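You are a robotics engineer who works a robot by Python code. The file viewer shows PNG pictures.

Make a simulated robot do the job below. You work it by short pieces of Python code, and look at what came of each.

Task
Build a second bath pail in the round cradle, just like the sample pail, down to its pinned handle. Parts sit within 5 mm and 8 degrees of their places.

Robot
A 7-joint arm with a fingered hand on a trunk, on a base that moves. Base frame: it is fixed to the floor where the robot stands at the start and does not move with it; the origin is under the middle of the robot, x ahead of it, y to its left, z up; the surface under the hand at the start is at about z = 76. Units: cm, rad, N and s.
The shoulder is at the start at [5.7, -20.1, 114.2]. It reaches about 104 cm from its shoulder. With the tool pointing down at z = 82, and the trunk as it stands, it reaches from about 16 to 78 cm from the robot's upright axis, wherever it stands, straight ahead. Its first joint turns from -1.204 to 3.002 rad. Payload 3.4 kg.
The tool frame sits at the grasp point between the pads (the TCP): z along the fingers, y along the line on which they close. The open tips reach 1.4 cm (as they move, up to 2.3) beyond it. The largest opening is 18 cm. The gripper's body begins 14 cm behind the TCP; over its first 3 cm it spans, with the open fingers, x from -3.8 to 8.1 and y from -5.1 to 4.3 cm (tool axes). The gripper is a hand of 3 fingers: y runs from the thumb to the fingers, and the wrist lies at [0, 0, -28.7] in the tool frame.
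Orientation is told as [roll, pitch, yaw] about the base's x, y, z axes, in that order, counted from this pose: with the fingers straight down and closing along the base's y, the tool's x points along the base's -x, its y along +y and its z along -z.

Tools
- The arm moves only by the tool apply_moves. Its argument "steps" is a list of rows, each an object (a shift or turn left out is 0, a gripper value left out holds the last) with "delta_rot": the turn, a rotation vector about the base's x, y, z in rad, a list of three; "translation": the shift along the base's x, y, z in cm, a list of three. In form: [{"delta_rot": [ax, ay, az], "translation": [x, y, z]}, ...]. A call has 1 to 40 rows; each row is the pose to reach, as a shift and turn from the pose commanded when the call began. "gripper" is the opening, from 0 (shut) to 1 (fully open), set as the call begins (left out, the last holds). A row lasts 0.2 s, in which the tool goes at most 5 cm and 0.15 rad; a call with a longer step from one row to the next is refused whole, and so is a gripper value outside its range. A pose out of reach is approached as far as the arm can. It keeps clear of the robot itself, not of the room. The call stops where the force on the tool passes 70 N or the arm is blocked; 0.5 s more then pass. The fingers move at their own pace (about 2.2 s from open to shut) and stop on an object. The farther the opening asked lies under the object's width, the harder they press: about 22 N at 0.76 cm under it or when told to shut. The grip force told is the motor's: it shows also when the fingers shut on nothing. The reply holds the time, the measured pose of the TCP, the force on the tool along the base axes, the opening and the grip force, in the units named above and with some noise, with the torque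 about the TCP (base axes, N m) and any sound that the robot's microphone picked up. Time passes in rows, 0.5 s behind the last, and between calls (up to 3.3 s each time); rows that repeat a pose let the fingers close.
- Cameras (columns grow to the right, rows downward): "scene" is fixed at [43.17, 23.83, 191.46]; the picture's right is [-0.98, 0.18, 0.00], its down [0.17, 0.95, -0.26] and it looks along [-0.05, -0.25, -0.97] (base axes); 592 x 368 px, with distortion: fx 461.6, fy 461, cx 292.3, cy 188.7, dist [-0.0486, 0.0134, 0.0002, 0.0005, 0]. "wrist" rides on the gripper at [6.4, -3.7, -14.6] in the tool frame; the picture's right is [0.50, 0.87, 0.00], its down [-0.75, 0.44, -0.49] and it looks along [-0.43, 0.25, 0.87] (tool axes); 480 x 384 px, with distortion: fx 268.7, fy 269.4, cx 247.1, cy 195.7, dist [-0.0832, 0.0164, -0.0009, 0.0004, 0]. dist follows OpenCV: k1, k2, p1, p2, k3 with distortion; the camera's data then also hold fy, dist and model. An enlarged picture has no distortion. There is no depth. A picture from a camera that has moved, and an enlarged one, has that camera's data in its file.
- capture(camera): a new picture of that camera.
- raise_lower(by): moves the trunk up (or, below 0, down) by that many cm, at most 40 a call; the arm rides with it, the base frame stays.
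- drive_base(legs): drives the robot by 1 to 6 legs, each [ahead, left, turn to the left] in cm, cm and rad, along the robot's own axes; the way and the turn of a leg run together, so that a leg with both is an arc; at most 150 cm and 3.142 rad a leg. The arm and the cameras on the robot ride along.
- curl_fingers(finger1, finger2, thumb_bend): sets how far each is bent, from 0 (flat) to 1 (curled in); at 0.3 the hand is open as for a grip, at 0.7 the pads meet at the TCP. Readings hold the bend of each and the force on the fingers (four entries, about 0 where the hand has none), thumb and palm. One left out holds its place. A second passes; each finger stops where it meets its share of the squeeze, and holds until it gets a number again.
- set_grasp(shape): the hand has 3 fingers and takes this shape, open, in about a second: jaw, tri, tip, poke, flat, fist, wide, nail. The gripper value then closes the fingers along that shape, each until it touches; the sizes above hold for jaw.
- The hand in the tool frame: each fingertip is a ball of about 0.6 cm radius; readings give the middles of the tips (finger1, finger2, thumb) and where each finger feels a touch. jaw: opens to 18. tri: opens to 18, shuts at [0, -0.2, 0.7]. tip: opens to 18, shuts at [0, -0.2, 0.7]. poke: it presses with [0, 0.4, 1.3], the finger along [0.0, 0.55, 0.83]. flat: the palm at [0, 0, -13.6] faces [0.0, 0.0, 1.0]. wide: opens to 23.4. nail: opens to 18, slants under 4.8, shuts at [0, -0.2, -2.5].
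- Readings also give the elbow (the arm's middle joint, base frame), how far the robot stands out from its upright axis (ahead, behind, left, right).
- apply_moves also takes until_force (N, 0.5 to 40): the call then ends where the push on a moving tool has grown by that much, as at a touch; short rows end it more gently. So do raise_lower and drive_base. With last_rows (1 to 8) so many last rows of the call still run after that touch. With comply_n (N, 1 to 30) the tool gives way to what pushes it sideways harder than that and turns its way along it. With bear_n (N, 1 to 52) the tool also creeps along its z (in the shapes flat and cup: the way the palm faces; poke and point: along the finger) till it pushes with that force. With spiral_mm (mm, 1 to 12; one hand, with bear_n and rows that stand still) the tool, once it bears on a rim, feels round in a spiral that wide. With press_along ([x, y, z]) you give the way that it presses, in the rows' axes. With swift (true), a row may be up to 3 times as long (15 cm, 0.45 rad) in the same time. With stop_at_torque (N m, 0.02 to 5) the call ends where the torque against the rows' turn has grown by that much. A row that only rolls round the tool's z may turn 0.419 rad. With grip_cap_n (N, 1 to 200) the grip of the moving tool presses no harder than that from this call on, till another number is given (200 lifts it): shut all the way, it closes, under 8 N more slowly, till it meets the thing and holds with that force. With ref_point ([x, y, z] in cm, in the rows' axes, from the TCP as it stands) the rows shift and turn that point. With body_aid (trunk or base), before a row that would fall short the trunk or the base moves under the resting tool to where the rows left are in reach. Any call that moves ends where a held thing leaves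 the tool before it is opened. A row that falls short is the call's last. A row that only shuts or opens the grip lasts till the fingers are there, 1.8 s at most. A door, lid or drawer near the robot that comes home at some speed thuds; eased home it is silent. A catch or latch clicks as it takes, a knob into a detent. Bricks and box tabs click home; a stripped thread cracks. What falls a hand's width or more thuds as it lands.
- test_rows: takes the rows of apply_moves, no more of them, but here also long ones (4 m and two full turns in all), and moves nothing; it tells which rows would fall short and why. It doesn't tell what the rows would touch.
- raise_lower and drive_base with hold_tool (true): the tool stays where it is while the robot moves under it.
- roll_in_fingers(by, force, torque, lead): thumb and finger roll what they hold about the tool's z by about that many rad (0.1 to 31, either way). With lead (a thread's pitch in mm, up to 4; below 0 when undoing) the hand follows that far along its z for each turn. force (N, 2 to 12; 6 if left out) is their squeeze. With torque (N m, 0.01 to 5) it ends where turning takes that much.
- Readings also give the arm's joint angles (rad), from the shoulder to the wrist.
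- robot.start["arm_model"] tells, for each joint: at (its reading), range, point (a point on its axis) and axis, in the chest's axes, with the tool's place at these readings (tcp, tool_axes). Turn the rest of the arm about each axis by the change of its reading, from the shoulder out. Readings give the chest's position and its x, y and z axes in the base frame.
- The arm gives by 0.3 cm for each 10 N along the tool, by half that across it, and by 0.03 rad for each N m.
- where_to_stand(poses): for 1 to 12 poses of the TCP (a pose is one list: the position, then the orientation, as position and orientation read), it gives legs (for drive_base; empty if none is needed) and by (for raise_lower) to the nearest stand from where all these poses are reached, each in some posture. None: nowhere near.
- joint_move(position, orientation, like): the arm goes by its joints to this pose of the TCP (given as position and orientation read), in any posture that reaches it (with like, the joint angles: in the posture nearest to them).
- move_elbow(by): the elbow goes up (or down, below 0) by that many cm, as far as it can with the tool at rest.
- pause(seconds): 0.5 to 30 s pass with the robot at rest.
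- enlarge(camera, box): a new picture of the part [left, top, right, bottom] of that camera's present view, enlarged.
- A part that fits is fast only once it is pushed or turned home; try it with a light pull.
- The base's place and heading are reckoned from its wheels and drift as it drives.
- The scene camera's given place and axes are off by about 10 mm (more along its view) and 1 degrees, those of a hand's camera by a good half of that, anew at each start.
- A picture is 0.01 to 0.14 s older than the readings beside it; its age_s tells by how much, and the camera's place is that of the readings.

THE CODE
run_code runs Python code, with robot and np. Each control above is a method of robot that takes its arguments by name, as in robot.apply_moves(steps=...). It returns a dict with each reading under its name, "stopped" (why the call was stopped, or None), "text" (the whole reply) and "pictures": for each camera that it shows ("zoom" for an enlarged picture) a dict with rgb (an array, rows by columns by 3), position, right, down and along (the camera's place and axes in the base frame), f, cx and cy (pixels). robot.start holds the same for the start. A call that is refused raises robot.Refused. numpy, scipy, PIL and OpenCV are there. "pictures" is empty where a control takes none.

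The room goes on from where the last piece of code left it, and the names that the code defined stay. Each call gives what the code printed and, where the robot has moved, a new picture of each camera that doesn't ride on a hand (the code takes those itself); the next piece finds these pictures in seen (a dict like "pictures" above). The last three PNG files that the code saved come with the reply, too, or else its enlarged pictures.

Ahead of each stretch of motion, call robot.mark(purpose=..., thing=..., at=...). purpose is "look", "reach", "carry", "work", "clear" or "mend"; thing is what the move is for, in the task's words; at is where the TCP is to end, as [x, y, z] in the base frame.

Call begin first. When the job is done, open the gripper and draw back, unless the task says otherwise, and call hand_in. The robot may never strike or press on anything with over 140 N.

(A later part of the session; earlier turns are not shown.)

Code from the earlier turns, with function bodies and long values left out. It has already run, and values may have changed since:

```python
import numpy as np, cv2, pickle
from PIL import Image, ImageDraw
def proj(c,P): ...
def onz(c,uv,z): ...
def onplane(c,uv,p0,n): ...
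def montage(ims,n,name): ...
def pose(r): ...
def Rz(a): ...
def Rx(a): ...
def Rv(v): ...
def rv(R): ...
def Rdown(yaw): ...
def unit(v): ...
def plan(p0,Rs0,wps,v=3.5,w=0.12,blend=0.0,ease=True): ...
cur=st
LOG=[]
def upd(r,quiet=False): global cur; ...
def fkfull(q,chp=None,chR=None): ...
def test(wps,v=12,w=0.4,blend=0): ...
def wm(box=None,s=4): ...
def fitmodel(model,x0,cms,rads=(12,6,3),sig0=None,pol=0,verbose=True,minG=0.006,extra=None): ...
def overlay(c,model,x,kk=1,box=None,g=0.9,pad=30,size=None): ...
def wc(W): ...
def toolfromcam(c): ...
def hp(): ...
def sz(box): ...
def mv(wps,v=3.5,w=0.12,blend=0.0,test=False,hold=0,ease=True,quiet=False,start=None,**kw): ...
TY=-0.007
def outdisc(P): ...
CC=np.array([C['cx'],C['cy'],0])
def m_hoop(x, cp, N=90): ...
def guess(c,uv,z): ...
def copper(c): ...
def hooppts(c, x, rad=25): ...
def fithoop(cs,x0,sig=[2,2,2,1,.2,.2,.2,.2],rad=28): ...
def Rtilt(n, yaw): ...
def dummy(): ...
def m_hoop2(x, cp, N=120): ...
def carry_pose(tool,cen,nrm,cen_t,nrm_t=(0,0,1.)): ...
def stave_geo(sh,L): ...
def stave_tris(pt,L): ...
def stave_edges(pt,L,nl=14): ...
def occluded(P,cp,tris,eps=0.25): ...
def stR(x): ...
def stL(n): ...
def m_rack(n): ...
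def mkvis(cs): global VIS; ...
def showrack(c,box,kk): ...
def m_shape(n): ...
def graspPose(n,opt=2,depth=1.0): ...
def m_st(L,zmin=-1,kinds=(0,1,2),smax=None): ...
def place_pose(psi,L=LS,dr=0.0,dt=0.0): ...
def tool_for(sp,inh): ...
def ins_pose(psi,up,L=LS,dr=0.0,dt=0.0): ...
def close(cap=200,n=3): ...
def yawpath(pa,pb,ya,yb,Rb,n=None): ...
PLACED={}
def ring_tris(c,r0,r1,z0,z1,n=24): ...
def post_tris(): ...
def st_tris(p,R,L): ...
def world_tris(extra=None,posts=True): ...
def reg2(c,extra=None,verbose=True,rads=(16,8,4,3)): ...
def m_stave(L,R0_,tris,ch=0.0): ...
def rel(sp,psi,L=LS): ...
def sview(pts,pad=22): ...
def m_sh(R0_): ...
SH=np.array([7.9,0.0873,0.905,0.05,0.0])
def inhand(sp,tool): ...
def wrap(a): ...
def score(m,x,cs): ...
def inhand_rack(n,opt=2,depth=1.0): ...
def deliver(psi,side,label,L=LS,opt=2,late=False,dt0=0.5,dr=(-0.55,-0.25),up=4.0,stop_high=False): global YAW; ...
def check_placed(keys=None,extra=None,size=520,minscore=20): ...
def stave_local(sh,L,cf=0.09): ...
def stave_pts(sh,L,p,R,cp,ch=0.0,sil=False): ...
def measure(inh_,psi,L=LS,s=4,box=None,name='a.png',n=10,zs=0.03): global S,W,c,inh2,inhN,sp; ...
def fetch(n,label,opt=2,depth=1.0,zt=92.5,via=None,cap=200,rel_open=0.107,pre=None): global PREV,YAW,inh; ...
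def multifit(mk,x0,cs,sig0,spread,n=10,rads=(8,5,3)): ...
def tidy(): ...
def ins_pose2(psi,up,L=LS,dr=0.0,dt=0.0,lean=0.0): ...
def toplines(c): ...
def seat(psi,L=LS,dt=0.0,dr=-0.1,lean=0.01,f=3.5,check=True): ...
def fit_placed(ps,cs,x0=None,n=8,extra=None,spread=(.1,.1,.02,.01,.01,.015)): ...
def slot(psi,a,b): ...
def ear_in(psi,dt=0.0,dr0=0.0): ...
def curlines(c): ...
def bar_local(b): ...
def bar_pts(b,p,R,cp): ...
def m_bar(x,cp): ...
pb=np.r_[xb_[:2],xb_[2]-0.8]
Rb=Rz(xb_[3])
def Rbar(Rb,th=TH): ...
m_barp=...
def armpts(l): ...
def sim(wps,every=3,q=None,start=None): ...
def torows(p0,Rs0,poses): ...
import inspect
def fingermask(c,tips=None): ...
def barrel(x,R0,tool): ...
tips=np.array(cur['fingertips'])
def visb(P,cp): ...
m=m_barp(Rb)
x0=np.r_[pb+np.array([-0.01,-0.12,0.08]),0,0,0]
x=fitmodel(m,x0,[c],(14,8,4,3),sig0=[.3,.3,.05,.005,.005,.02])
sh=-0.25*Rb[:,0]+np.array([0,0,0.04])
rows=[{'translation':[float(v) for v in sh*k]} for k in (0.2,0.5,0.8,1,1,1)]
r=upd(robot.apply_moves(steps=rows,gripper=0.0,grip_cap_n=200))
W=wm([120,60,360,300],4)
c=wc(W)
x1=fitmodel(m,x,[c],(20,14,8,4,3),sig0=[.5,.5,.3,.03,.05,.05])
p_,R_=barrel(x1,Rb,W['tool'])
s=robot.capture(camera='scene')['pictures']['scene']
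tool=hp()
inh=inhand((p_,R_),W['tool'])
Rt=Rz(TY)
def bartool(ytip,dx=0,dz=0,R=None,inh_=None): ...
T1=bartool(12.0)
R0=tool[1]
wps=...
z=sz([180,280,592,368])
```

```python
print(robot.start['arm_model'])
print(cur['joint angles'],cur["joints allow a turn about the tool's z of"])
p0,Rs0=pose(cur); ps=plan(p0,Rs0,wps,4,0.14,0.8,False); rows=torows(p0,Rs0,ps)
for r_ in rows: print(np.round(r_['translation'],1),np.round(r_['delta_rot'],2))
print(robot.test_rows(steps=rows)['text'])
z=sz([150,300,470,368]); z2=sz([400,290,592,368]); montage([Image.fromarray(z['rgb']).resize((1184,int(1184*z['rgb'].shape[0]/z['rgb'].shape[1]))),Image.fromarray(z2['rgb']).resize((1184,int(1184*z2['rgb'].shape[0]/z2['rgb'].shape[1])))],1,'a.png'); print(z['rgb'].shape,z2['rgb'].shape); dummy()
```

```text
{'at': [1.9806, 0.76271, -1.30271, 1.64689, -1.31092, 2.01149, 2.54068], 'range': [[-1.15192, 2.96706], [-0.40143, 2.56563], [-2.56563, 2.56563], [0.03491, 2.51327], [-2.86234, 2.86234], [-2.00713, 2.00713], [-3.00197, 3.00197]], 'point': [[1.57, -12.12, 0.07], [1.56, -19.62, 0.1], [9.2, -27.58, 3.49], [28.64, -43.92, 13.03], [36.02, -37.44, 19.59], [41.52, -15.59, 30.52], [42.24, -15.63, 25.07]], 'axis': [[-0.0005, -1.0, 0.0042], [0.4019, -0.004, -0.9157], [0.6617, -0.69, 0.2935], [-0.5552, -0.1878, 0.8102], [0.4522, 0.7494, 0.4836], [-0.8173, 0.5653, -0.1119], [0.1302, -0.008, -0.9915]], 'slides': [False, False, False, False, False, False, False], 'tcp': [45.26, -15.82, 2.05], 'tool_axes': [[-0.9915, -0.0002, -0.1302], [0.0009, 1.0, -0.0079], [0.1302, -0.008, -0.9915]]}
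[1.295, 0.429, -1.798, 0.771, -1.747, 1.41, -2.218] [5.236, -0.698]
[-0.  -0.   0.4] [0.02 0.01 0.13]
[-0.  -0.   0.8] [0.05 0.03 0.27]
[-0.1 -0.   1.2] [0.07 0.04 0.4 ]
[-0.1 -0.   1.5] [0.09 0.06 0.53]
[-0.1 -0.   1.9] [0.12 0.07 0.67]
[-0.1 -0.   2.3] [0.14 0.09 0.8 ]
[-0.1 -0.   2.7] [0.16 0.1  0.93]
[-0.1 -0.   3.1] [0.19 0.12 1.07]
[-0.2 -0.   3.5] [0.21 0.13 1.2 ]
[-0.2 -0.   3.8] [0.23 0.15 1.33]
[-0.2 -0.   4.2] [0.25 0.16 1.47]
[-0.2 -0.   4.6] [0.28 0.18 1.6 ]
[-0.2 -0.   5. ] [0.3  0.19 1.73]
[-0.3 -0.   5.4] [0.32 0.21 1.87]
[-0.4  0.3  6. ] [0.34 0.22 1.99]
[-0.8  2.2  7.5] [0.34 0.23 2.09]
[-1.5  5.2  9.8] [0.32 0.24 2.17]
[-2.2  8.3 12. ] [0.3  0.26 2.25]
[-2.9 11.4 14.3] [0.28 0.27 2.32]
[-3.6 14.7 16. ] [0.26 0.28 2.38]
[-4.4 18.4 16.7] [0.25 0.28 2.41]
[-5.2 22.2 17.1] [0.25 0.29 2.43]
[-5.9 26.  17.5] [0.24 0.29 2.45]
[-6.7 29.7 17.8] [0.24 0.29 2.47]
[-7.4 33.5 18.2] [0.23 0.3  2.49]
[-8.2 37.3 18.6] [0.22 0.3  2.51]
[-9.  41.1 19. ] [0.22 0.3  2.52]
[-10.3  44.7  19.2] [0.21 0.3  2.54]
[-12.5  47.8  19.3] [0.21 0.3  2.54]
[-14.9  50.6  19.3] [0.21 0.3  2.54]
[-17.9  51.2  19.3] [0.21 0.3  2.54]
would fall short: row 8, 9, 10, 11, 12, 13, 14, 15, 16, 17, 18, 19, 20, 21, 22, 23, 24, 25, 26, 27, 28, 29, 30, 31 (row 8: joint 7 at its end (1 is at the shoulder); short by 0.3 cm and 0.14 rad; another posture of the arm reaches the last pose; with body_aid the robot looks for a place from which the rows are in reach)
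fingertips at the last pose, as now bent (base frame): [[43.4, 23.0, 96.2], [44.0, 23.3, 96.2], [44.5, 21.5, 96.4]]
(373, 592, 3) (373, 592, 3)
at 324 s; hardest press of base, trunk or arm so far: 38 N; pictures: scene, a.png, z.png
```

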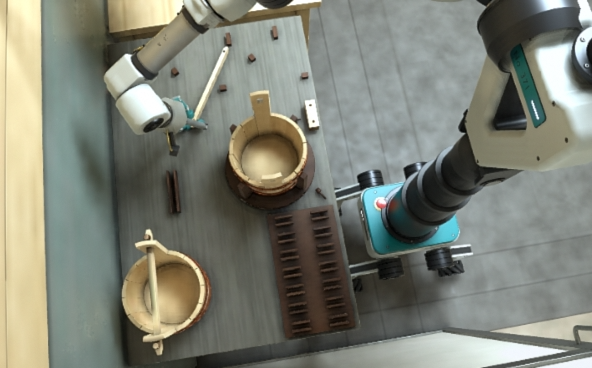

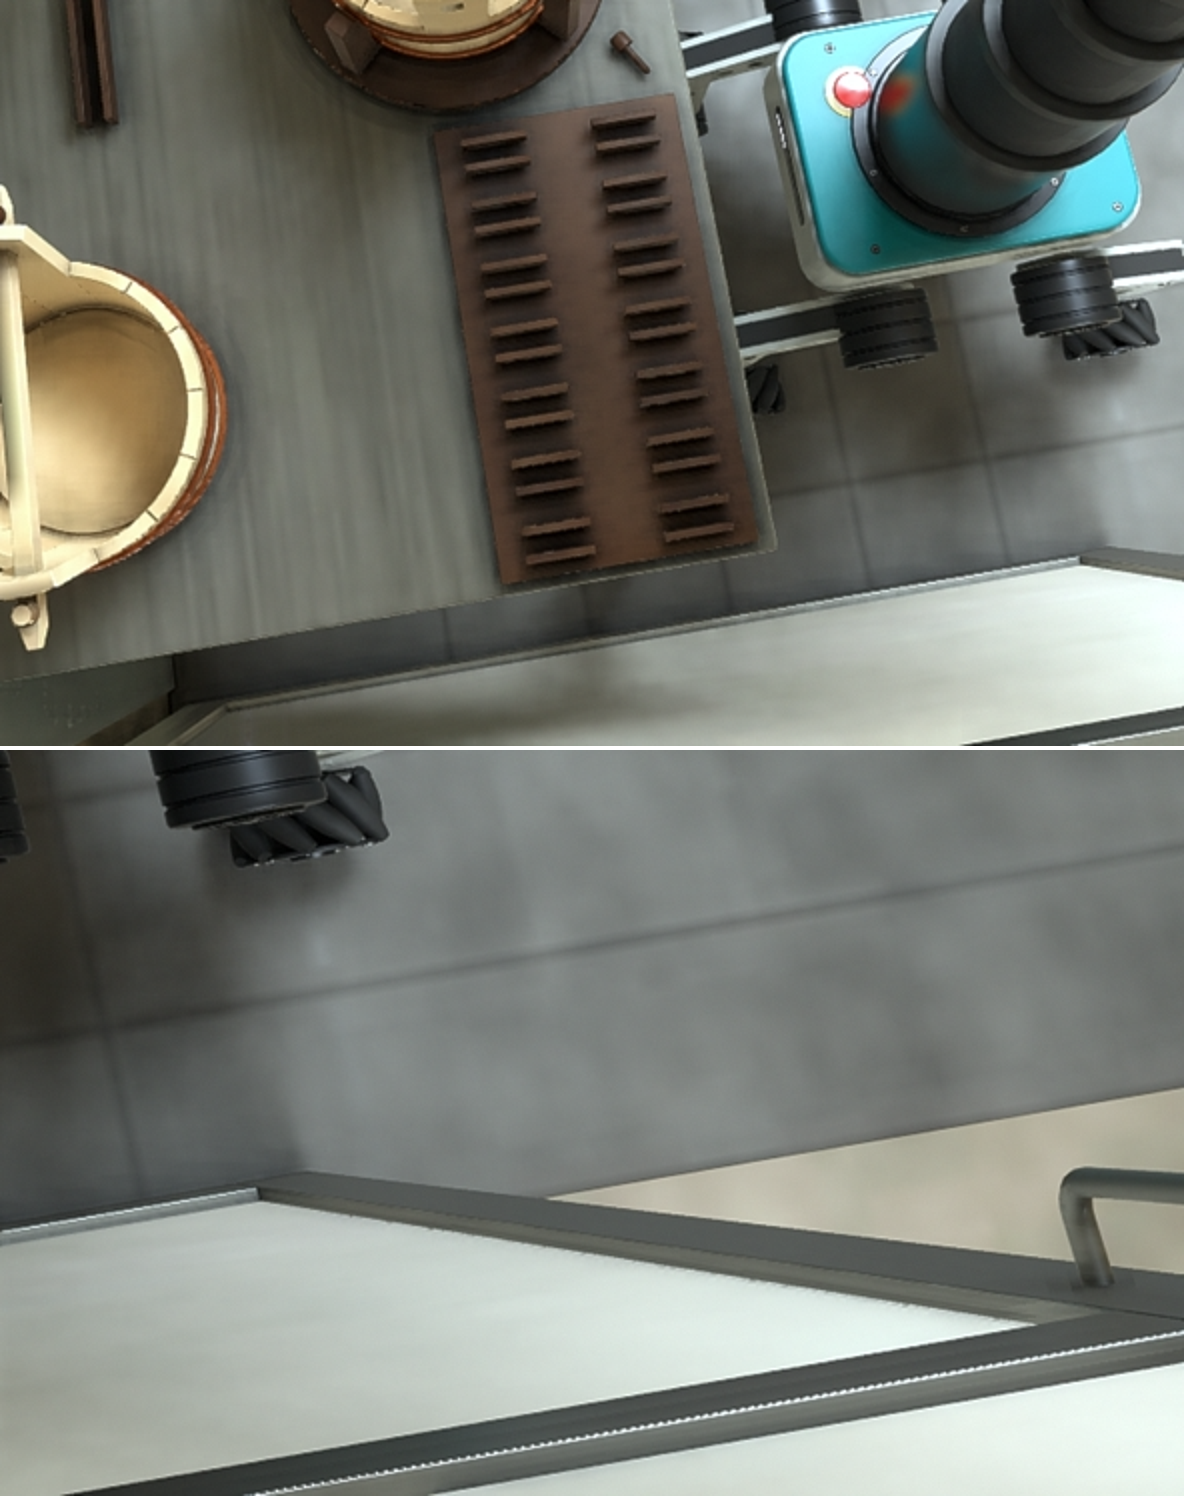

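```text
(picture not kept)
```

```python
import types
mine=['R0','T1','Rt','m','s','z','z2','ab','sh','tool','inh','tips','p_','R_','x0','x1','wps','ps','rows','p0','Rs0','w_','Gt','f','r_','t','r','x','c','W','uv','e']
def names(co):
    s_=set(co.co_names)
    for k in co.co_consts:
        if isinstance(k,types.CodeType): s_|=names(k)
    return s_
import dis
def gl(co):
    s_={i.argval for i in dis.get_instructions(co) if i.opname=='LOAD_GLOBAL'}
    for k in co.co_consts:
        if isinstance(k,types.CodeType): s_|=gl(k)
    return s_
USED={}
for n_,f_ in list(globals().items()):
    if isinstance(f_,types.FunctionType) and f_.__globals__ is globals():
        for g_ in gl(f_.__code__):
            if g_ in globals() and not callable(globals()[g_]) and not isinstance(globals()[g_],types.ModuleType): USED.setdefault(g_,[]).append(n_)
for k in USED: print(k,USED[k][:8])
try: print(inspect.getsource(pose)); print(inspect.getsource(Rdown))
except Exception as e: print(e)
```

```text
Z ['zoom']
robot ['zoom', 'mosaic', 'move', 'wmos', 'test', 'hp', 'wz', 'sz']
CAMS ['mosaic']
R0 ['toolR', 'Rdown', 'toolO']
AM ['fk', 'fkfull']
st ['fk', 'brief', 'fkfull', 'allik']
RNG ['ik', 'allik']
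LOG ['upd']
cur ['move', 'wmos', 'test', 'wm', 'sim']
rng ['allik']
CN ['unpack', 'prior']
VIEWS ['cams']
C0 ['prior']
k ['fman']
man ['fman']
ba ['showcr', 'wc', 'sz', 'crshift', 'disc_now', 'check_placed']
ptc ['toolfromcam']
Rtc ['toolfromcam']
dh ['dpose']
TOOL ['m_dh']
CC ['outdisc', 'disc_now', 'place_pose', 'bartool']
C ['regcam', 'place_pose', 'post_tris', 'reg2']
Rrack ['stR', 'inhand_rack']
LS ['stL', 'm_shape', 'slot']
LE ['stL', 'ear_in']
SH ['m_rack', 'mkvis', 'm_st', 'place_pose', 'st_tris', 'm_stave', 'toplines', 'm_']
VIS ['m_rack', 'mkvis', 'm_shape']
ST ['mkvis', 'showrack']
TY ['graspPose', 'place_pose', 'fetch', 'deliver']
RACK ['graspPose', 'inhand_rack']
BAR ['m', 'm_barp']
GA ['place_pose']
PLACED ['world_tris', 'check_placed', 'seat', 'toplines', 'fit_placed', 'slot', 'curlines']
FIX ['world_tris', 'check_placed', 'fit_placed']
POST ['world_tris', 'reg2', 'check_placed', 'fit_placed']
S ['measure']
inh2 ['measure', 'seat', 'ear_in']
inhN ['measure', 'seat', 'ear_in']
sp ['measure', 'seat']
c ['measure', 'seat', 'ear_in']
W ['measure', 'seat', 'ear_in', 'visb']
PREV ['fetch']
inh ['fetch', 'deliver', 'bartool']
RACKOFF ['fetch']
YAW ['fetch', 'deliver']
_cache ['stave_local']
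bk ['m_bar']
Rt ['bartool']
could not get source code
at 324 s; hardest press of base, trunk or arm so far: 38 N; pictures: none, as the robot has not moved
```

```python
R0=np.diag([-1.,1,-1])
print(pose(cur)[1],hp()[1])
print(test(wps))
z=sz([150,300,470,368]); z2=sz([400,290,592,368])
for uv in [(115,352),(200,339),(300,322),(400,303),(540,280),(87,350),(87,330)]:
    print(uv,[onz(z,uv,h).round(1) for h in (0,3,6)])
for uv in [(155,211),(130,221),(0,238)]:
    print(uv,[onz(z2,uv,h).round(1) for h in (0,3,6)])
for uv in [(540,210),(545,267),(592,217),(592,263),(520,287),(592,290),(130,372)]:
    print(uv,[onplane(z2,uv,np.array([0,y_,0]),np.array([0,1.,0])).round(0) for y_ in (36,39,42)])
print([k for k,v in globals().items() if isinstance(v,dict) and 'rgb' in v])
```

```text
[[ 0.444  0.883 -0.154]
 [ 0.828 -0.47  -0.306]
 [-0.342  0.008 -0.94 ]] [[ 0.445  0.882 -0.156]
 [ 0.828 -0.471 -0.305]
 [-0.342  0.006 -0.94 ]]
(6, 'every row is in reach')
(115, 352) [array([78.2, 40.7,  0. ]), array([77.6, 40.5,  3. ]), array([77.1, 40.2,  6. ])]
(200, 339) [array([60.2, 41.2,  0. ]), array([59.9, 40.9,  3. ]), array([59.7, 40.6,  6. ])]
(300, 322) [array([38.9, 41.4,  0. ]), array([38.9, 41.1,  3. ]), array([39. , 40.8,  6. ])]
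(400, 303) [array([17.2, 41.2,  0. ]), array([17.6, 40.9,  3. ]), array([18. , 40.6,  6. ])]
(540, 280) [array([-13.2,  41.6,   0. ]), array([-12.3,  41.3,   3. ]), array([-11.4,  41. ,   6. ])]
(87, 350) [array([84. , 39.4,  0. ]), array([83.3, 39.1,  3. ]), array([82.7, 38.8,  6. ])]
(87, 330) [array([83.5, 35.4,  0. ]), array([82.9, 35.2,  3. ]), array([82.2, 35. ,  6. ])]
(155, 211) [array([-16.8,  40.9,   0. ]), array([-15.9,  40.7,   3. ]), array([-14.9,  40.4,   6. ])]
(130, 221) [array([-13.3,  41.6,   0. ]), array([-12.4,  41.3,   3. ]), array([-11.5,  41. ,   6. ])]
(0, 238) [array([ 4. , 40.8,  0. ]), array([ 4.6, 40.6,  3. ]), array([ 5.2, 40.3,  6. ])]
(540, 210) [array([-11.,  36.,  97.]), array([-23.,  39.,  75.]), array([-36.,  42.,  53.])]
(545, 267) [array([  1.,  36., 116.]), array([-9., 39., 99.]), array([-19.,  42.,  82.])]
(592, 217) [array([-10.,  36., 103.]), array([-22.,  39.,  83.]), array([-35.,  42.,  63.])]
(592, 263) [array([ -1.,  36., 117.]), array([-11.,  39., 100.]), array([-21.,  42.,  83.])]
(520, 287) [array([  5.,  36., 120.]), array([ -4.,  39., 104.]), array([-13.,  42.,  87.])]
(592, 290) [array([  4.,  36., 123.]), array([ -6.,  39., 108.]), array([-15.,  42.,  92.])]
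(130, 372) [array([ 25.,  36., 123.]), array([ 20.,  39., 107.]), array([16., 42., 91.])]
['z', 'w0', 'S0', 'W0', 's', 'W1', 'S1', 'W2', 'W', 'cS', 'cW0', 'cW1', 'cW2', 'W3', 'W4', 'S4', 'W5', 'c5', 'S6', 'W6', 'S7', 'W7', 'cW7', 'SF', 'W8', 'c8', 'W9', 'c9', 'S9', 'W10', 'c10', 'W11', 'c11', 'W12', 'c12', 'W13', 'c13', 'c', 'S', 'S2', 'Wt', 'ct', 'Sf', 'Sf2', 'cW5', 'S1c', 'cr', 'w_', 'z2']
at 324 s; hardest press of base, trunk or arm so far: 38 N; pictures: scene, 1943_zoom.png, 1944_zoom.png
```

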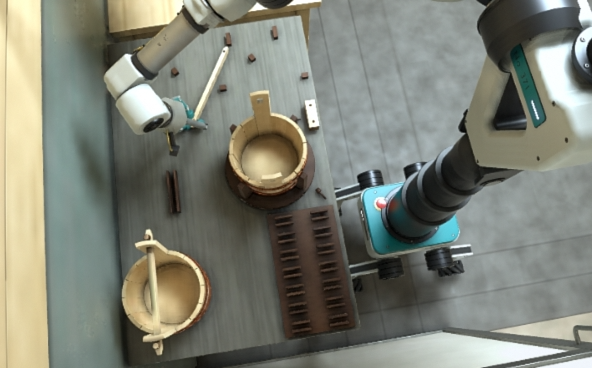

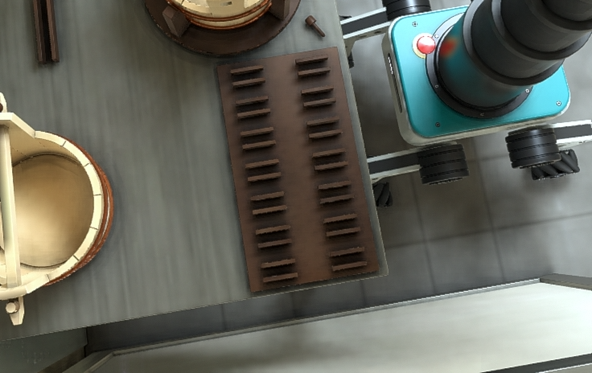

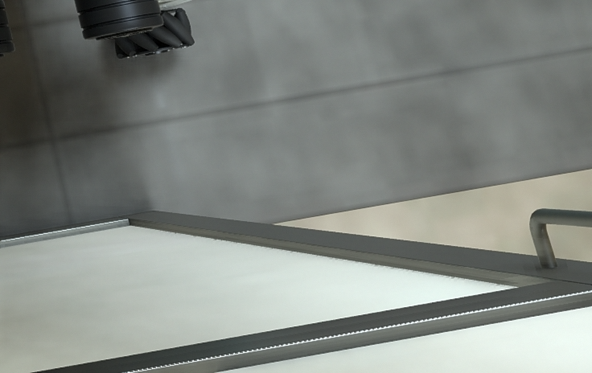

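```python
z=sz([70,0,250,160])
q=np.array(cur['joint angles']); chp=np.array(cur['chest position']); chR=np.array(cur['chest axes']).T
pts,axs,fe=fkfull(q,chp,chR); print(np.array(pts).round(1),np.array(axs).round(2),fe)
im=Image.fromarray(z['rgb']).resize((z['rgb'].shape[1]*2,z['rgb'].shape[0]*2),Image.LANCZOS); d=ImageDraw.Draw(im)
def dot(P,col,r=2):
    for u in np.atleast_2d(proj(z,np.atleast_2d(P)))*2: d.ellipse([u[0]-r,u[1]-r,u[0]+r,u[1]+r],fill=col)
for P in pts: dot(P,'red',4)
a6=np.array(axs[5]); w6=np.array(pts[5]); e1=unit(np.cross(a6,[0,0,1.])); e2=np.cross(a6,e1)
for t_,col in ((-5,'yellow'),(0,'lime'),(5,'cyan')):
    dot(np.array([w6+t_*a6+4.5*(np.cos(a)*e1+np.sin(a)*e2) for a in np.linspace(0,6.28,40)]),col,1.5)
dot(fe,'blue',4)
im.save('a.png'); dummy(); print(cur['stands out'],cur['robot x, y, heading'])
for L_ in LOG[::6]: print(L_['position'],np.round(L_['orientation'],1),L_['stands out'])
```

```text
[[  2.3 -12.7 131.7]
 [  2.3 -20.2 131.7]
 [ 12.4 -25.  128.7]
 [ 36.9 -33.4 120.8]
 [ 47.8 -32.7 116.3]
 [ 65.5 -19.2 104.9]
 [ 64.7 -20.9  99.7]] [[ 0.   -1.    0.  ]
 [-0.28 -0.   -0.96]
 [ 0.87 -0.41 -0.26]
 [ 0.36  0.21  0.91]
 [ 0.85  0.32 -0.41]
 [-0.43  0.87 -0.22]
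 [-0.15 -0.31 -0.94]] [ 68.406 -24.97  106.333]
[74.0, 25.6, 23.9, 41.1] [-0.14, -0.12, -0.0]
[56.99, -15.79, 107.11] [-0.  -0.   0.8] [67.3, 25.6, 23.9, 50.2]
[42.86, -18.22, 83.01] [-1.2 -0.1  3.1] [51.5, 25.6, 23.8, 64.6]
[41.62, -12.23, 80.51] [ 0.  -0.   2.6] [52.7, 25.6, 23.9, 53.7]
[73.48, -43.86, 82.43] [ 0.  -0.   2.9] [83.7, 25.6, 23.9, 54.5]
[42.92, -12.91, 79.84] [-0.   0.   2.6] [52.9, 25.6, 23.9, 54.2]
[42.71, -13.06, 90.22] [0.  0.  2.1] [53.7, 25.6, 23.9, 52.7]
[33.16, 1.56, 88.38] [0.  0.  3.1] [45.3, 25.6, 23.9, 40.5]
[41.96, 1.55, 88.92] [0.  0.  3.1] [52.8, 25.6, 23.9, 40.3]
[41.96, 5.91, 88.39] [ 0.  -0.   3.1] [52.9, 25.6, 23.9, 36.1]
[41.81, 9.73, 88.39] [ 0.  -0.   3.1] [52.9, 25.6, 23.9, 32.0]
[49.68, -7.18, 92.69] [-0.1  0.  -0.9] [62.7, 25.6, 23.9, 45.1]
[38.88, -20.86, 88.8] [-0.1  0.   2.7] [47.8, 25.6, 23.9, 61.6]
[35.56, -18.11, 89.13] [-0.1  0.   2.2] [44.1, 25.6, 23.9, 60.2]
[33.01, 18.33, 88.35] [-0.   0.   3.1] [47.5, 25.6, 25.7, 26.2]
[33.25, 22.69, 88.82] [ 0.   0.  -3.1] [47.3, 25.6, 30.0, 26.7]
[34.2, -14.97, 89.1] [-0.1  0.   1.8] [42.5, 25.6, 23.9, 57.4]
[39.07, -4.59, 88.69] [-0.1  0.   0.5] [49.2, 25.6, 23.9, 43.8]
[46.12, -5.74, 92.64] [ 0.1 -0.   2.7] [58.5, 25.6, 23.9, 44.4]
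[42.76, -23.56, 111.19] [-0.1  0.   3.1] [52.7, 25.6, 23.9, 61.9]
[43.22, -2.05, 111.24] [-0.1  0.   0. ] [54.5, 25.6, 23.9, 41.0]
[61.66, -28.79, 81.22] [-0.  -0.3 -2.1] [74.4, 25.6, 23.9, 42.6]
at 324 s; hardest press of base, trunk or arm so far: 38 N; pictures: a.png, z.png
```

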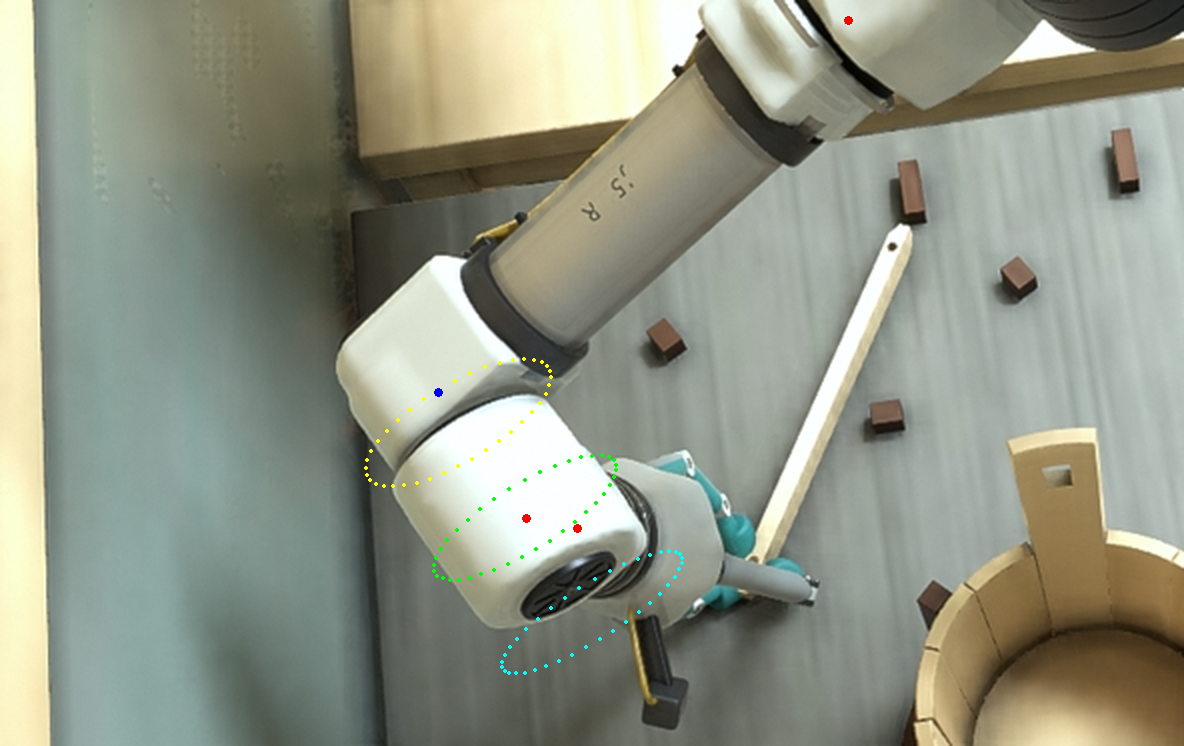

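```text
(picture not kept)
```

```python
tl=hp()
robot.mark(purpose='carry',thing='handle bar',at=[43.6,22.1,97.0])
r=mv([(tl[0]+[-0.3,0.3,6],tl[1])],v=1.8)
print(r['fingertips'],r['finger_force'])
def barfit(inh0,box=[120,60,360,330],sig=[.3,.3,.3,.05,.05,.05],rads=(20,14,8,4,3),vis=None,show='a.png'):
    global W,c
    W=wm(box,4); W['tool']=toolfromcam(W); c=wc(W); tp,tR=W['tool']
    pB=tp+tR@inh0[0]; RB=tR@inh0[1]; m=m_barp(RB,vis)
    x=fitmodel(m,np.r_[pB,0,0,0],[c],rads,sig0=sig)
    R=Rv(x[3:6])@RB; ih=inhand((x[:3],R),W['tool'])
    print('d',((x[:3]-pB)@RB).round(2),'rot',(x[3:]@RB).round(3),'tip',(x[:3]-12.5*R[:,1]).round(2),'tail',(x[:3]+12.5*R[:,1]).round(2))
    for t in np.array(cur['fingertips']): print('   ',((tp+tR@t)-x[:3])@R)
    if show: overlay(c,m,x,size=1000).save(show); dummy()
    return ih,(x[:3],R)
inhB,bp=barfit(inh)
```

```text
t=325.3 p [61.22, -27.93, 83.48] o [0.008, -0.346, -2.065] F [0.4, -0.3, -0.4] M [-0.01, 0.0, -0.03] w 1.02 ff [0.0, 0.0, 0.0, 0.1, 14.7, 0.0]  
    touch [None, None, [-0.02, -1.3, 0.56]]
    hardest press of base, trunk or arm so far 38 N
    stops so far 1
[[0.32, 0.2, 0.72], [-0.44, 0.21, 0.77], [-0.01, -1.69, 0.6]] 15.0
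  n 102 med 0.7;
d [-0.41 -0.58  0.05] rot [-0.053 -0.018 -0.053] tip [ 47.51 -48.28  83.54] tail [ 60.8  -27.15  82.04]
    [ 0.697 12.02   0.737]
    [ 0.746 11.28   0.909]
    [-1.179 11.607  0.807]
at 325 s; hardest press of base, trunk or arm so far: 38 N; pictures: scene, a.png, z.png
```

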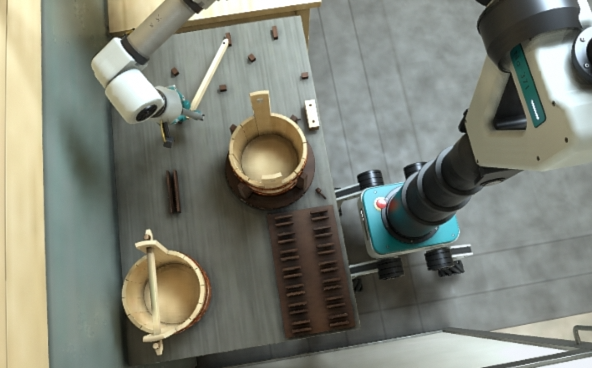

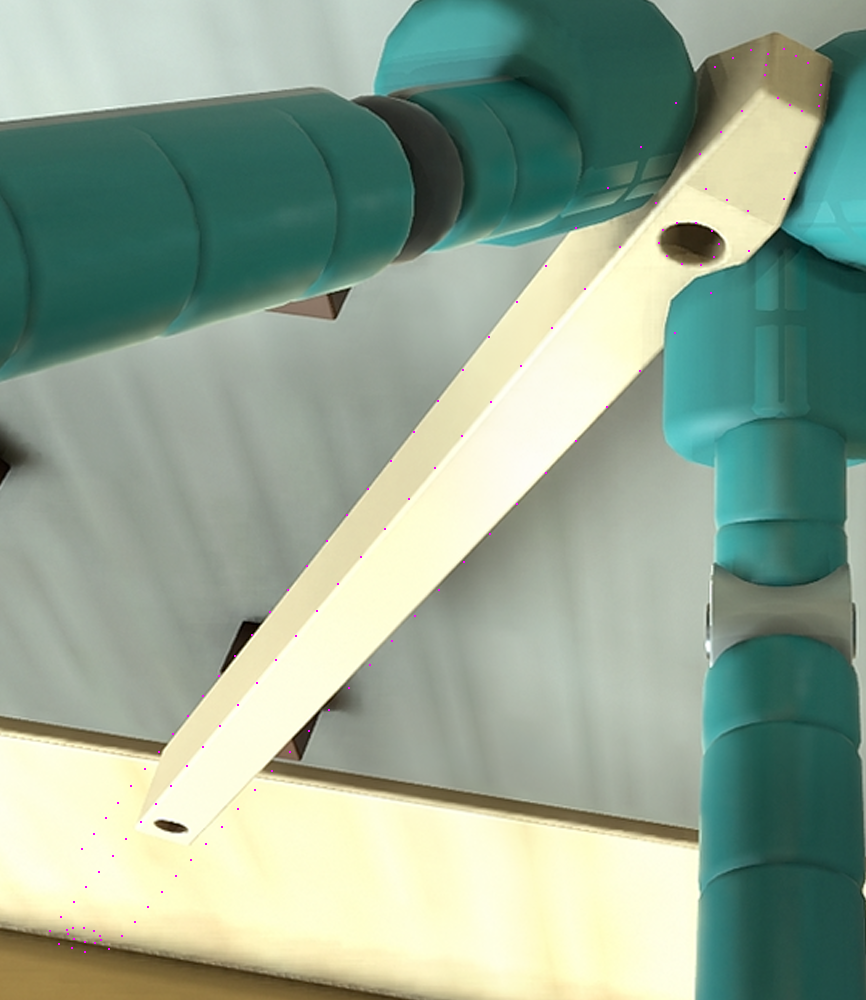

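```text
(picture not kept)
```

```python
S=sview([[62,-27,83],[48,-49,77],[48,-49,83]],18)
tp,tR=W['tool']; pB=tp+tR@inh[0]; RB=tR@inh[1]
piv=pB+11.05*RB[:,1]+0.25*RB[:,2]
res=[]
for a in np.arange(0.03,0.30,0.02):
    R=RB@Rx(a); p=piv+R@RB.T@(pB-piv); m=m_barp(R)
    x=fitmodel(m,np.r_[p,0,0,0],[c,S],(14,8,4,3),sig0=[.3,.3,.3,.05,.05,.05],verbose=False)
    Rr=Rv(x[3:])@R; res.append((score(m,x,[c,S]),a,x,Rr)); print(round(res[-1][0]),round(a,2),'tip',(x[:3]-12.5*Rr[:,1]).round(2),'tail',(x[:3]+12.5*Rr[:,1]).round(2))
b=max(res,key=lambda t:t[0]); m=m_barp(b[3]); xb=np.r_[b[2][:3],0,0,0]
print(rv(RB.T@b[3]))
for t in np.array(cur['fingertips']): print('   ',((tp+tR@t)-xb[:3])@b[3])
montage([overlay(c,m,xb,size=800),overlay(S,m,xb,size=800)],2,'a.png'); dummy()
```

```text
137 0.03 tip [ 48.5  -47.7   81.44] tail [ 61.05 -26.15  83.21]
133 0.05 tip [ 48.53 -47.75  81.25] tail [ 61.03 -26.19  83.16]
114 0.07 tip [ 48.54 -47.82  81.05] tail [ 61.02 -26.25  83.08]
113 0.09 tip [ 48.54 -47.82  81.05] tail [ 61.02 -26.25  83.08]
113 0.11 tip [ 48.54 -47.83  81.05] tail [ 61.01 -26.26  83.08]
113 0.13 tip [ 48.54 -47.83  81.04] tail [ 61.01 -26.26  83.07]
114 0.15 tip [ 48.54 -47.83  81.04] tail [ 61.01 -26.26  83.07]
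109 0.17 tip [ 48.58 -47.85  80.87] tail [ 61.01 -26.28  83.06]
72 0.19 tip [ 49.11 -47.78  79.06] tail [ 61.04 -26.21  83.19]
52 0.21 tip [ 49.02 -47.57  78.04] tail [ 61.01 -26.24  83.14]
56 0.23 tip [ 48.55 -47.62  77.71] tail [ 60.93 -26.53  82.9 ]
43 0.25 tip [ 48.77 -48.06  76.29] tail [ 60.79 -27.    82.36]
47 0.27 tip [ 48.84 -47.34  76.61] tail [ 60.95 -26.44  83.06]
55 0.29 tip [ 48.42 -47.1   76.6 ] tail [ 60.96 -26.45  83.06]
[ 0.075 -0.018 -0.008]
    [ 1.041 11.012 -0.282]
    [ 1.058 10.298 -0.017]
    [-0.852 10.691 -0.169]
at 325 s; hardest press of base, trunk or arm so far: 38 N; pictures: a.png, z.png
```

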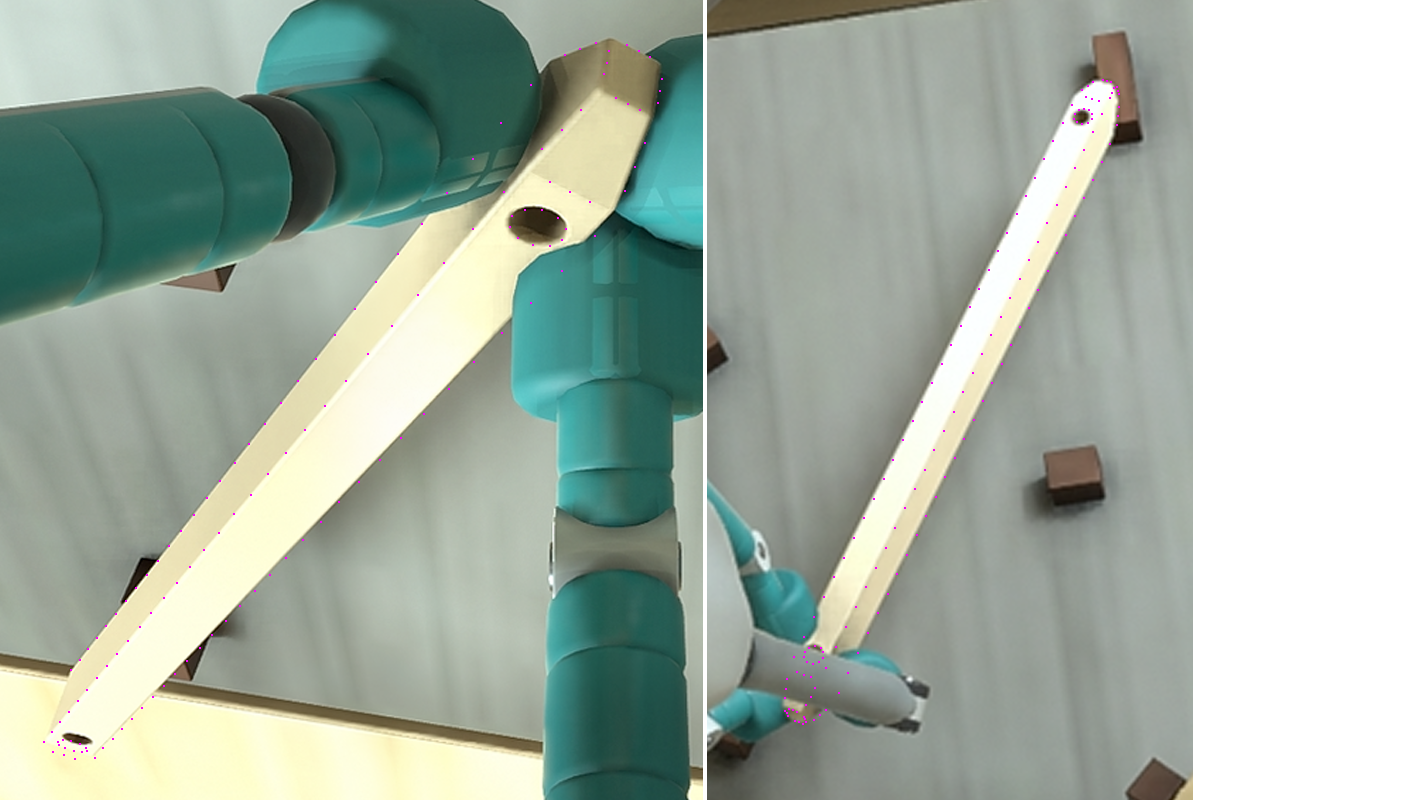

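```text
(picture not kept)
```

```python
def barfit(inh0,box=[120,60,360,330],sig=[.3,.3,.3,.05,.05,.05],rads=(14,8,4,3),vis=None,show='a.png',das=(0,0.015,-0.015,0.03),dys=(0,0.012,-0.012),new=True):
    global W,c
    if new: W=wm(box,4); W['tool']=toolfromcam(W); c=wc(W)
    tp,tR=W['tool']; pB=tp+tR@inh0[0]; RB=tR@inh0[1]; piv=pB+11.05*RB[:,1]+0.25*RB[:,2]; res=[]
    for a in das:
      for dy in dys:
        R=RB@Rx(a)@Rz(dy); p=piv+R@RB.T@(pB-piv); m=m_barp(R,vis)
        x=fitmodel(m,np.r_[p,0,0,0],[c],rads,sig0=sig,verbose=False); res.append((score(m,x,[c]),x[:3],Rv(x[3:])@R))
    res.sort(key=lambda t:-t[0]); print('scores',[round(t[0]) for t in res])
    _,p,R=res[0]; ih=inhand((p,R),W['tool'])
    print('rot vs before',rv(RB.T@R).round(3),'tip',(p-12.5*R[:,1]).round(2),'tail',(p+12.5*R[:,1]).round(2),'clock',cur['clock'])
    print('   tips in bar frame',[(((tp+tR@t)-p)@R).round(2) for t in np.array(cur['fingertips'])])
    if show: overlay(c,m_barp(R,vis),np.r_[p,0,0,0],size=1000).save(show); dummy()
    return ih,(p,R)
R=RB@Rx(0.07); p=piv+R@RB.T@(pB-piv)
inhB,bp=barfit(inhand((p,R),W['tool']))
print(rv(inh[1].T@inhB[1]))
```

```text
scores [93, 93, 93, 93, 92, 92, 92, 92, 91, 91, 91, 90]
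rot vs before [ 0.001 -0.008 -0.009] tip [ 48.38 -48.03  81.14] tail [ 60.95 -26.49  82.8 ] clock 325.3
   tips in bar frame [array([ 0.92, 11.39,  0.1 ]), array([ 0.94, 10.67,  0.36]), array([-0.97, 11.06,  0.19])]
[ 0.071 -0.007 -0.009]
at 325 s; hardest press of base, trunk or arm so far: 38 N; pictures: a.png, z.png
```

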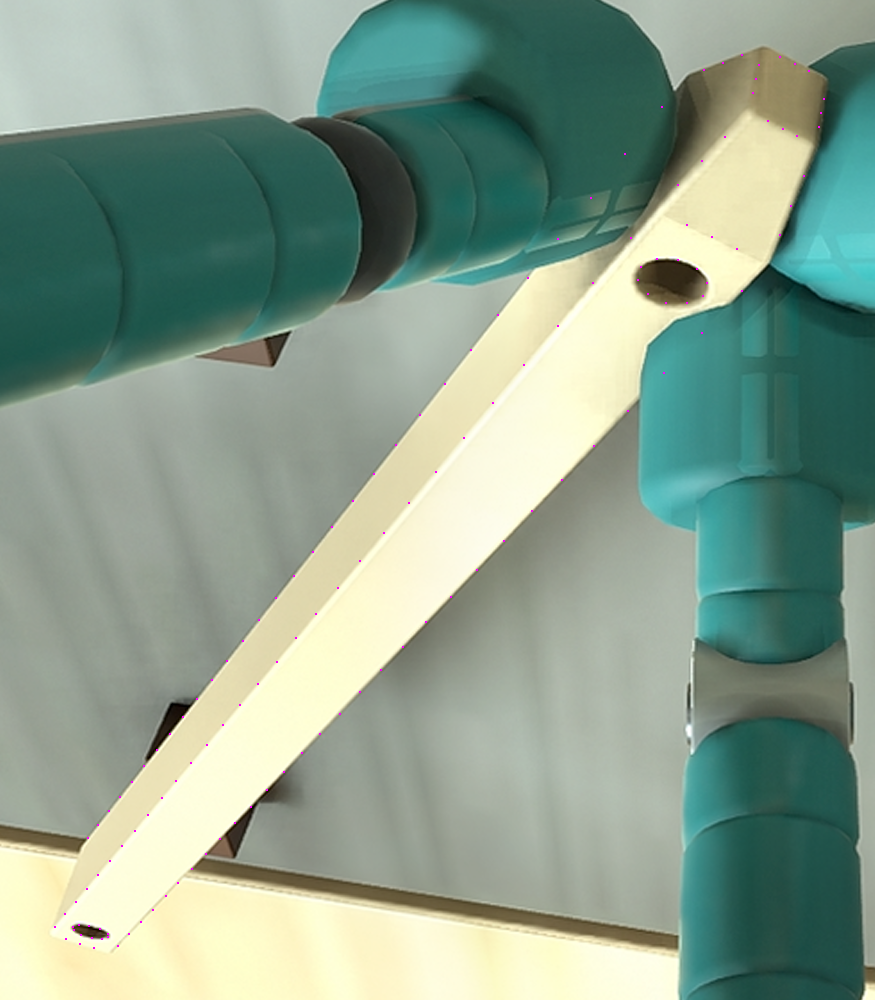

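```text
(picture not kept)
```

```python
RT=Rz(TY)
def btool(ytip,dx=0,dz=0,tilt=0,yaw=0,ih=None,piv=None,o=(0,0,0)):
    """tool pose: the bar's axis passes (dx, piv or ytip, dz) in the cradle frame; tip at ytip; tilt>0 = tail up"""
    R=RT@Rz(yaw)@Rx(tilt); yp=ytip if piv is None else piv
    P=np.r_[CC[:2],96.12]+np.array(o)+RT@np.array([dx,yp,dz])
    return tool_for((P+(ytip-yp+12.5)*R[:,1],R),inhB if ih is None else ih)
Tp=btool(10.9,tilt=0.09,piv=9.2); print(Tp)
tl=hp()
wps=[(np.array([58.5,-14,94.]),Rv(0.75*rv(Tp[1]@tl[1].T))@tl[1]),(np.array([54,12,99.]),Tp[1]),(Tp[0]+[5,0.2,0],Tp[1]),Tp]
print(test(wps)); sim(wps,3); print('wrist',Tp[0]-28.7*Tp[1][:,2])
if mv(wps,v=3.2,blend=0.8,test=True):
    robot.mark(purpose='carry',thing='handle bar',at=[float(v) for v in Tp[0]])
    r=mv(wps,v=3.2,blend=0.8); print(r['stands out'],r['fingertips'],r['finger_force'])
    inhB2,bp=barfit(inhB)
```

```text
(array([43.66 , 21.866, 99.287]), array([[ 0.005,  0.996,  0.086],
       [ 0.947,  0.023, -0.32 ],
       [-0.321,  0.083, -0.943]]))
(6, 'every row is in reach')
0 [ 61. -26.  85.] el [ 37. -36. 125.] j5 [ 48. -34. 121.] fe [ 68. -23. 113.] q [ 1.4  0.5 -1.8  1.  -1.7  1.5 -2.2] 0.0
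3 [ 59. -17.  91.] el [ 38. -34. 129.] j5 [ 48. -29. 126.] fe [ 65. -12. 120.] q [ 1.5  0.5 -1.8  1.2 -1.8  1.6 -2.1] 0.0
6 [57. -7. 95.] el [ 40. -29. 130.] j5 [ 49. -21. 128.] fe [ 62.  -1. 124.] q [ 1.6  0.3 -1.8  1.3 -1.7  1.6 -2.1] 0.0
9 [55.  4. 97.] el [ 41. -20. 131.] j5 [ 49. -11. 129.] fe [ 59.  11. 126.] q [ 1.6  0.1 -1.7  1.2 -1.7  1.7 -2. ] 0.0
12 [53. 15. 99.] el [ 39. -10. 131.] j5 [ 47.  -1. 130.] fe [ 56.  22. 128.] q [ 1.6 -0.2 -1.7  1.  -1.7  1.7 -2. ] 0.0
15 [46. 22. 99.] el [ 37.  -4. 131.] j5 [ 43.   6. 130.] fe [ 49.  30. 128.] q [ 1.6 -0.4 -1.7  1.  -1.7  1.8 -1.8] 0.0
16 [44. 22. 99.] el [ 37.  -4. 131.] j5 [ 43.   6. 130.] fe [ 48.  30. 127.] q [ 1.6 -0.3 -1.7  1.  -1.7  1.8 -1.8] 0.0
wrist [ 41.19   31.058 126.362]
21 every row is in reach
t=330.1 p [43.82, 21.96, 99.34] o [0.092, -0.325, -1.575] F [-0.7, -0.1, -0.4] M [0.03, 0.04, 0.0] w 1.02 ff [0.0, 0.0, 0.0, 0.1, 14.5, 0.1]  
    touch [None, None, [0.04, -1.29, 0.56]]
    hardest press of base, trunk or arm so far 38 N
    stops so far 1
[52.7, 25.6, 36.5, 27.6] [[0.32, 0.2, 0.72], [-0.44, 0.21, 0.77], [-0.01, -1.69, 0.6]] 15.5
scores [98, 98, 98, 97, 97, 85, 85, 85, 76, 65, 63, 30]
rot vs before [ 0.035  0.    -0.003] tip [42.93 -1.44 95.54] tail [43.17 23.36 98.66] clock 330.1
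   tips in bar frame [array([ 0.95, 11.26,  0.  ]), array([ 0.96, 10.56,  0.29]), array([-0.95, 10.94,  0.1 ])]
at 330 s; hardest press of base, trunk or arm so far: 38 N; pictures: scene, a.png, z.png
```

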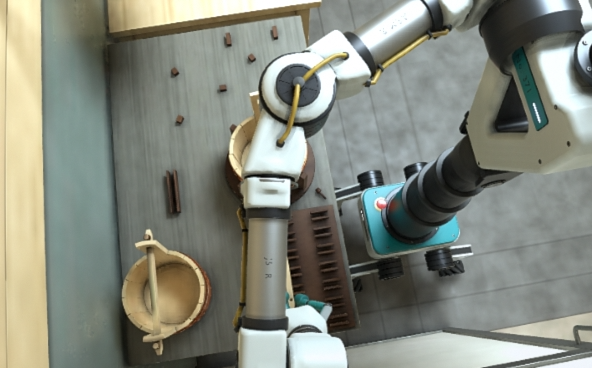

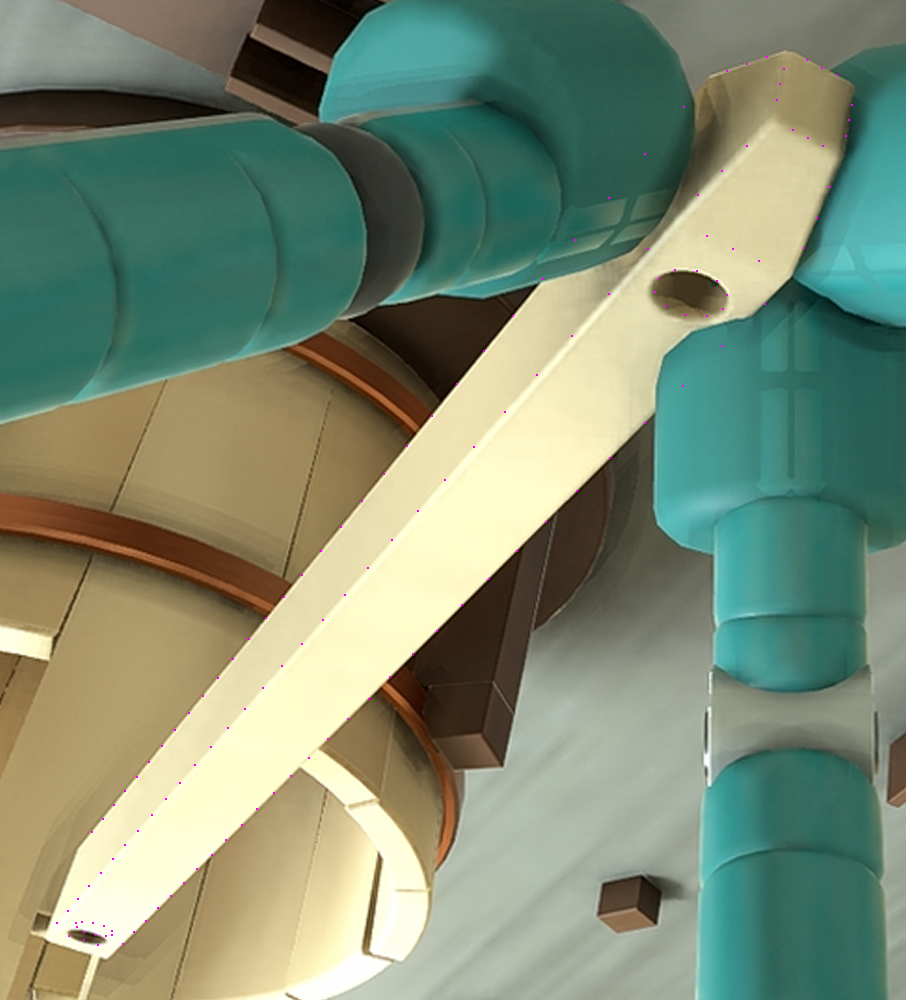

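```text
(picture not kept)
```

```python
w_=robot.capture(camera='wrist')['pictures']['wrist']; Image.fromarray(w_['rgb']).resize((960,768),Image.LANCZOS).save('b.png')
W2_=wm([110,215,230,335],6); W2_['tool']=toolfromcam(W2_); c2=wc(W2_)
Image.fromarray(W2_['rgb']).save('a.png'); print(W2_['rgb'].shape); dummy()
print(SH); print(PLACED[90.0],PLACED[270.0])
```

```text
(960, 960, 3)
[7.9   0.087 0.905 0.05  0.   ]
(array([42.862, -3.296, 98.653]), array([[ 1.   ,  0.014,  0.002],
       [-0.014,  0.996,  0.093],
       [-0.001, -0.093,  0.996]]), 21.5) (array([ 42.742, -22.123,  98.652]), array([[-1.   , -0.01 ,  0.006],
       [ 0.009, -0.996, -0.093],
       [ 0.007, -0.093,  0.996]]), 21.5)
at 330 s; hardest press of base, trunk or arm so far: 38 N; pictures: b.png, a.png, z.png
```

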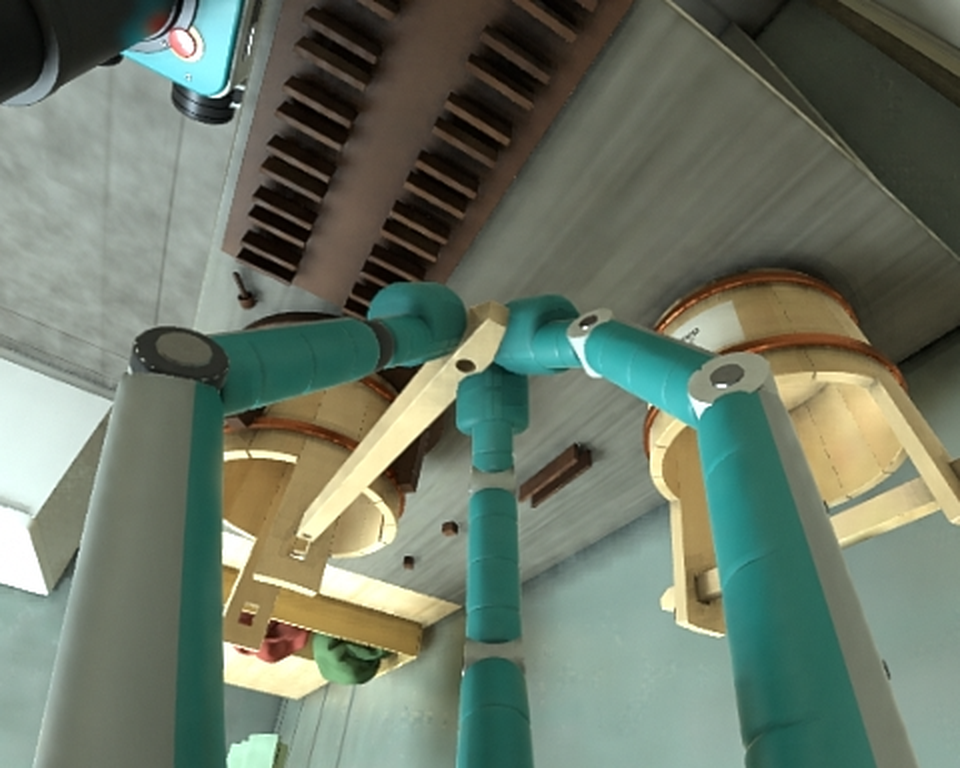

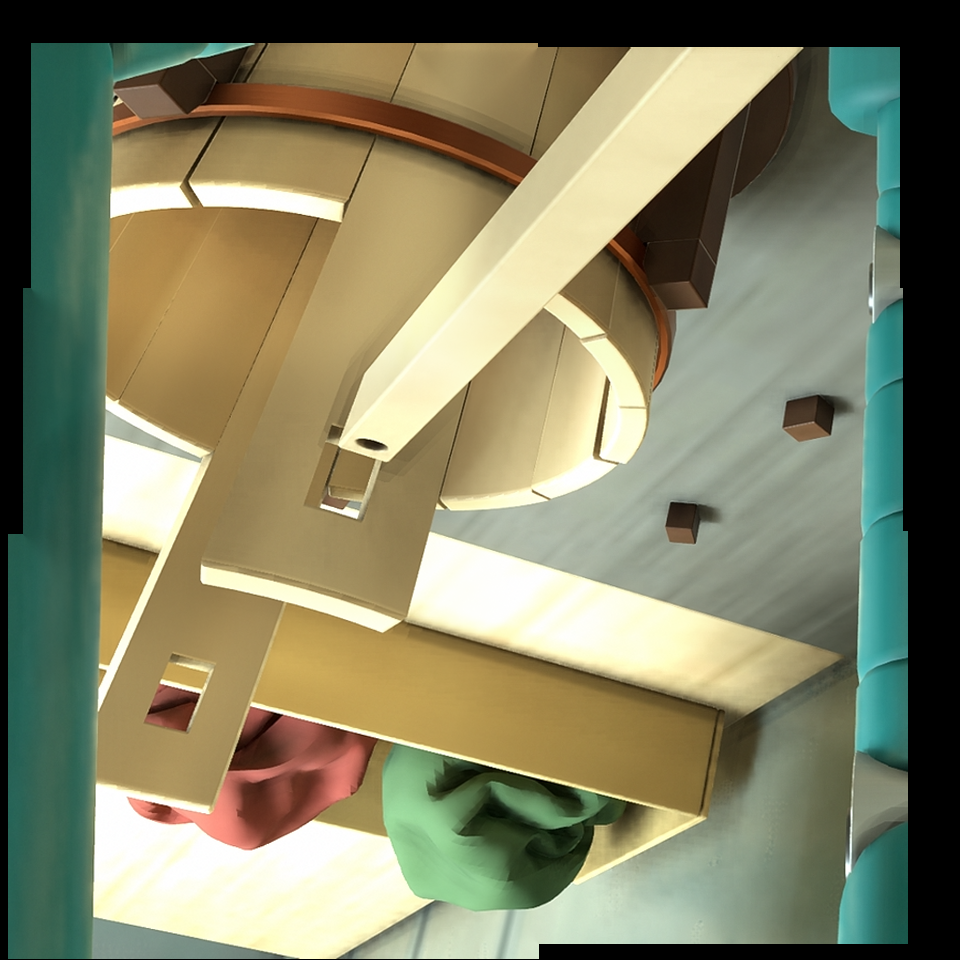

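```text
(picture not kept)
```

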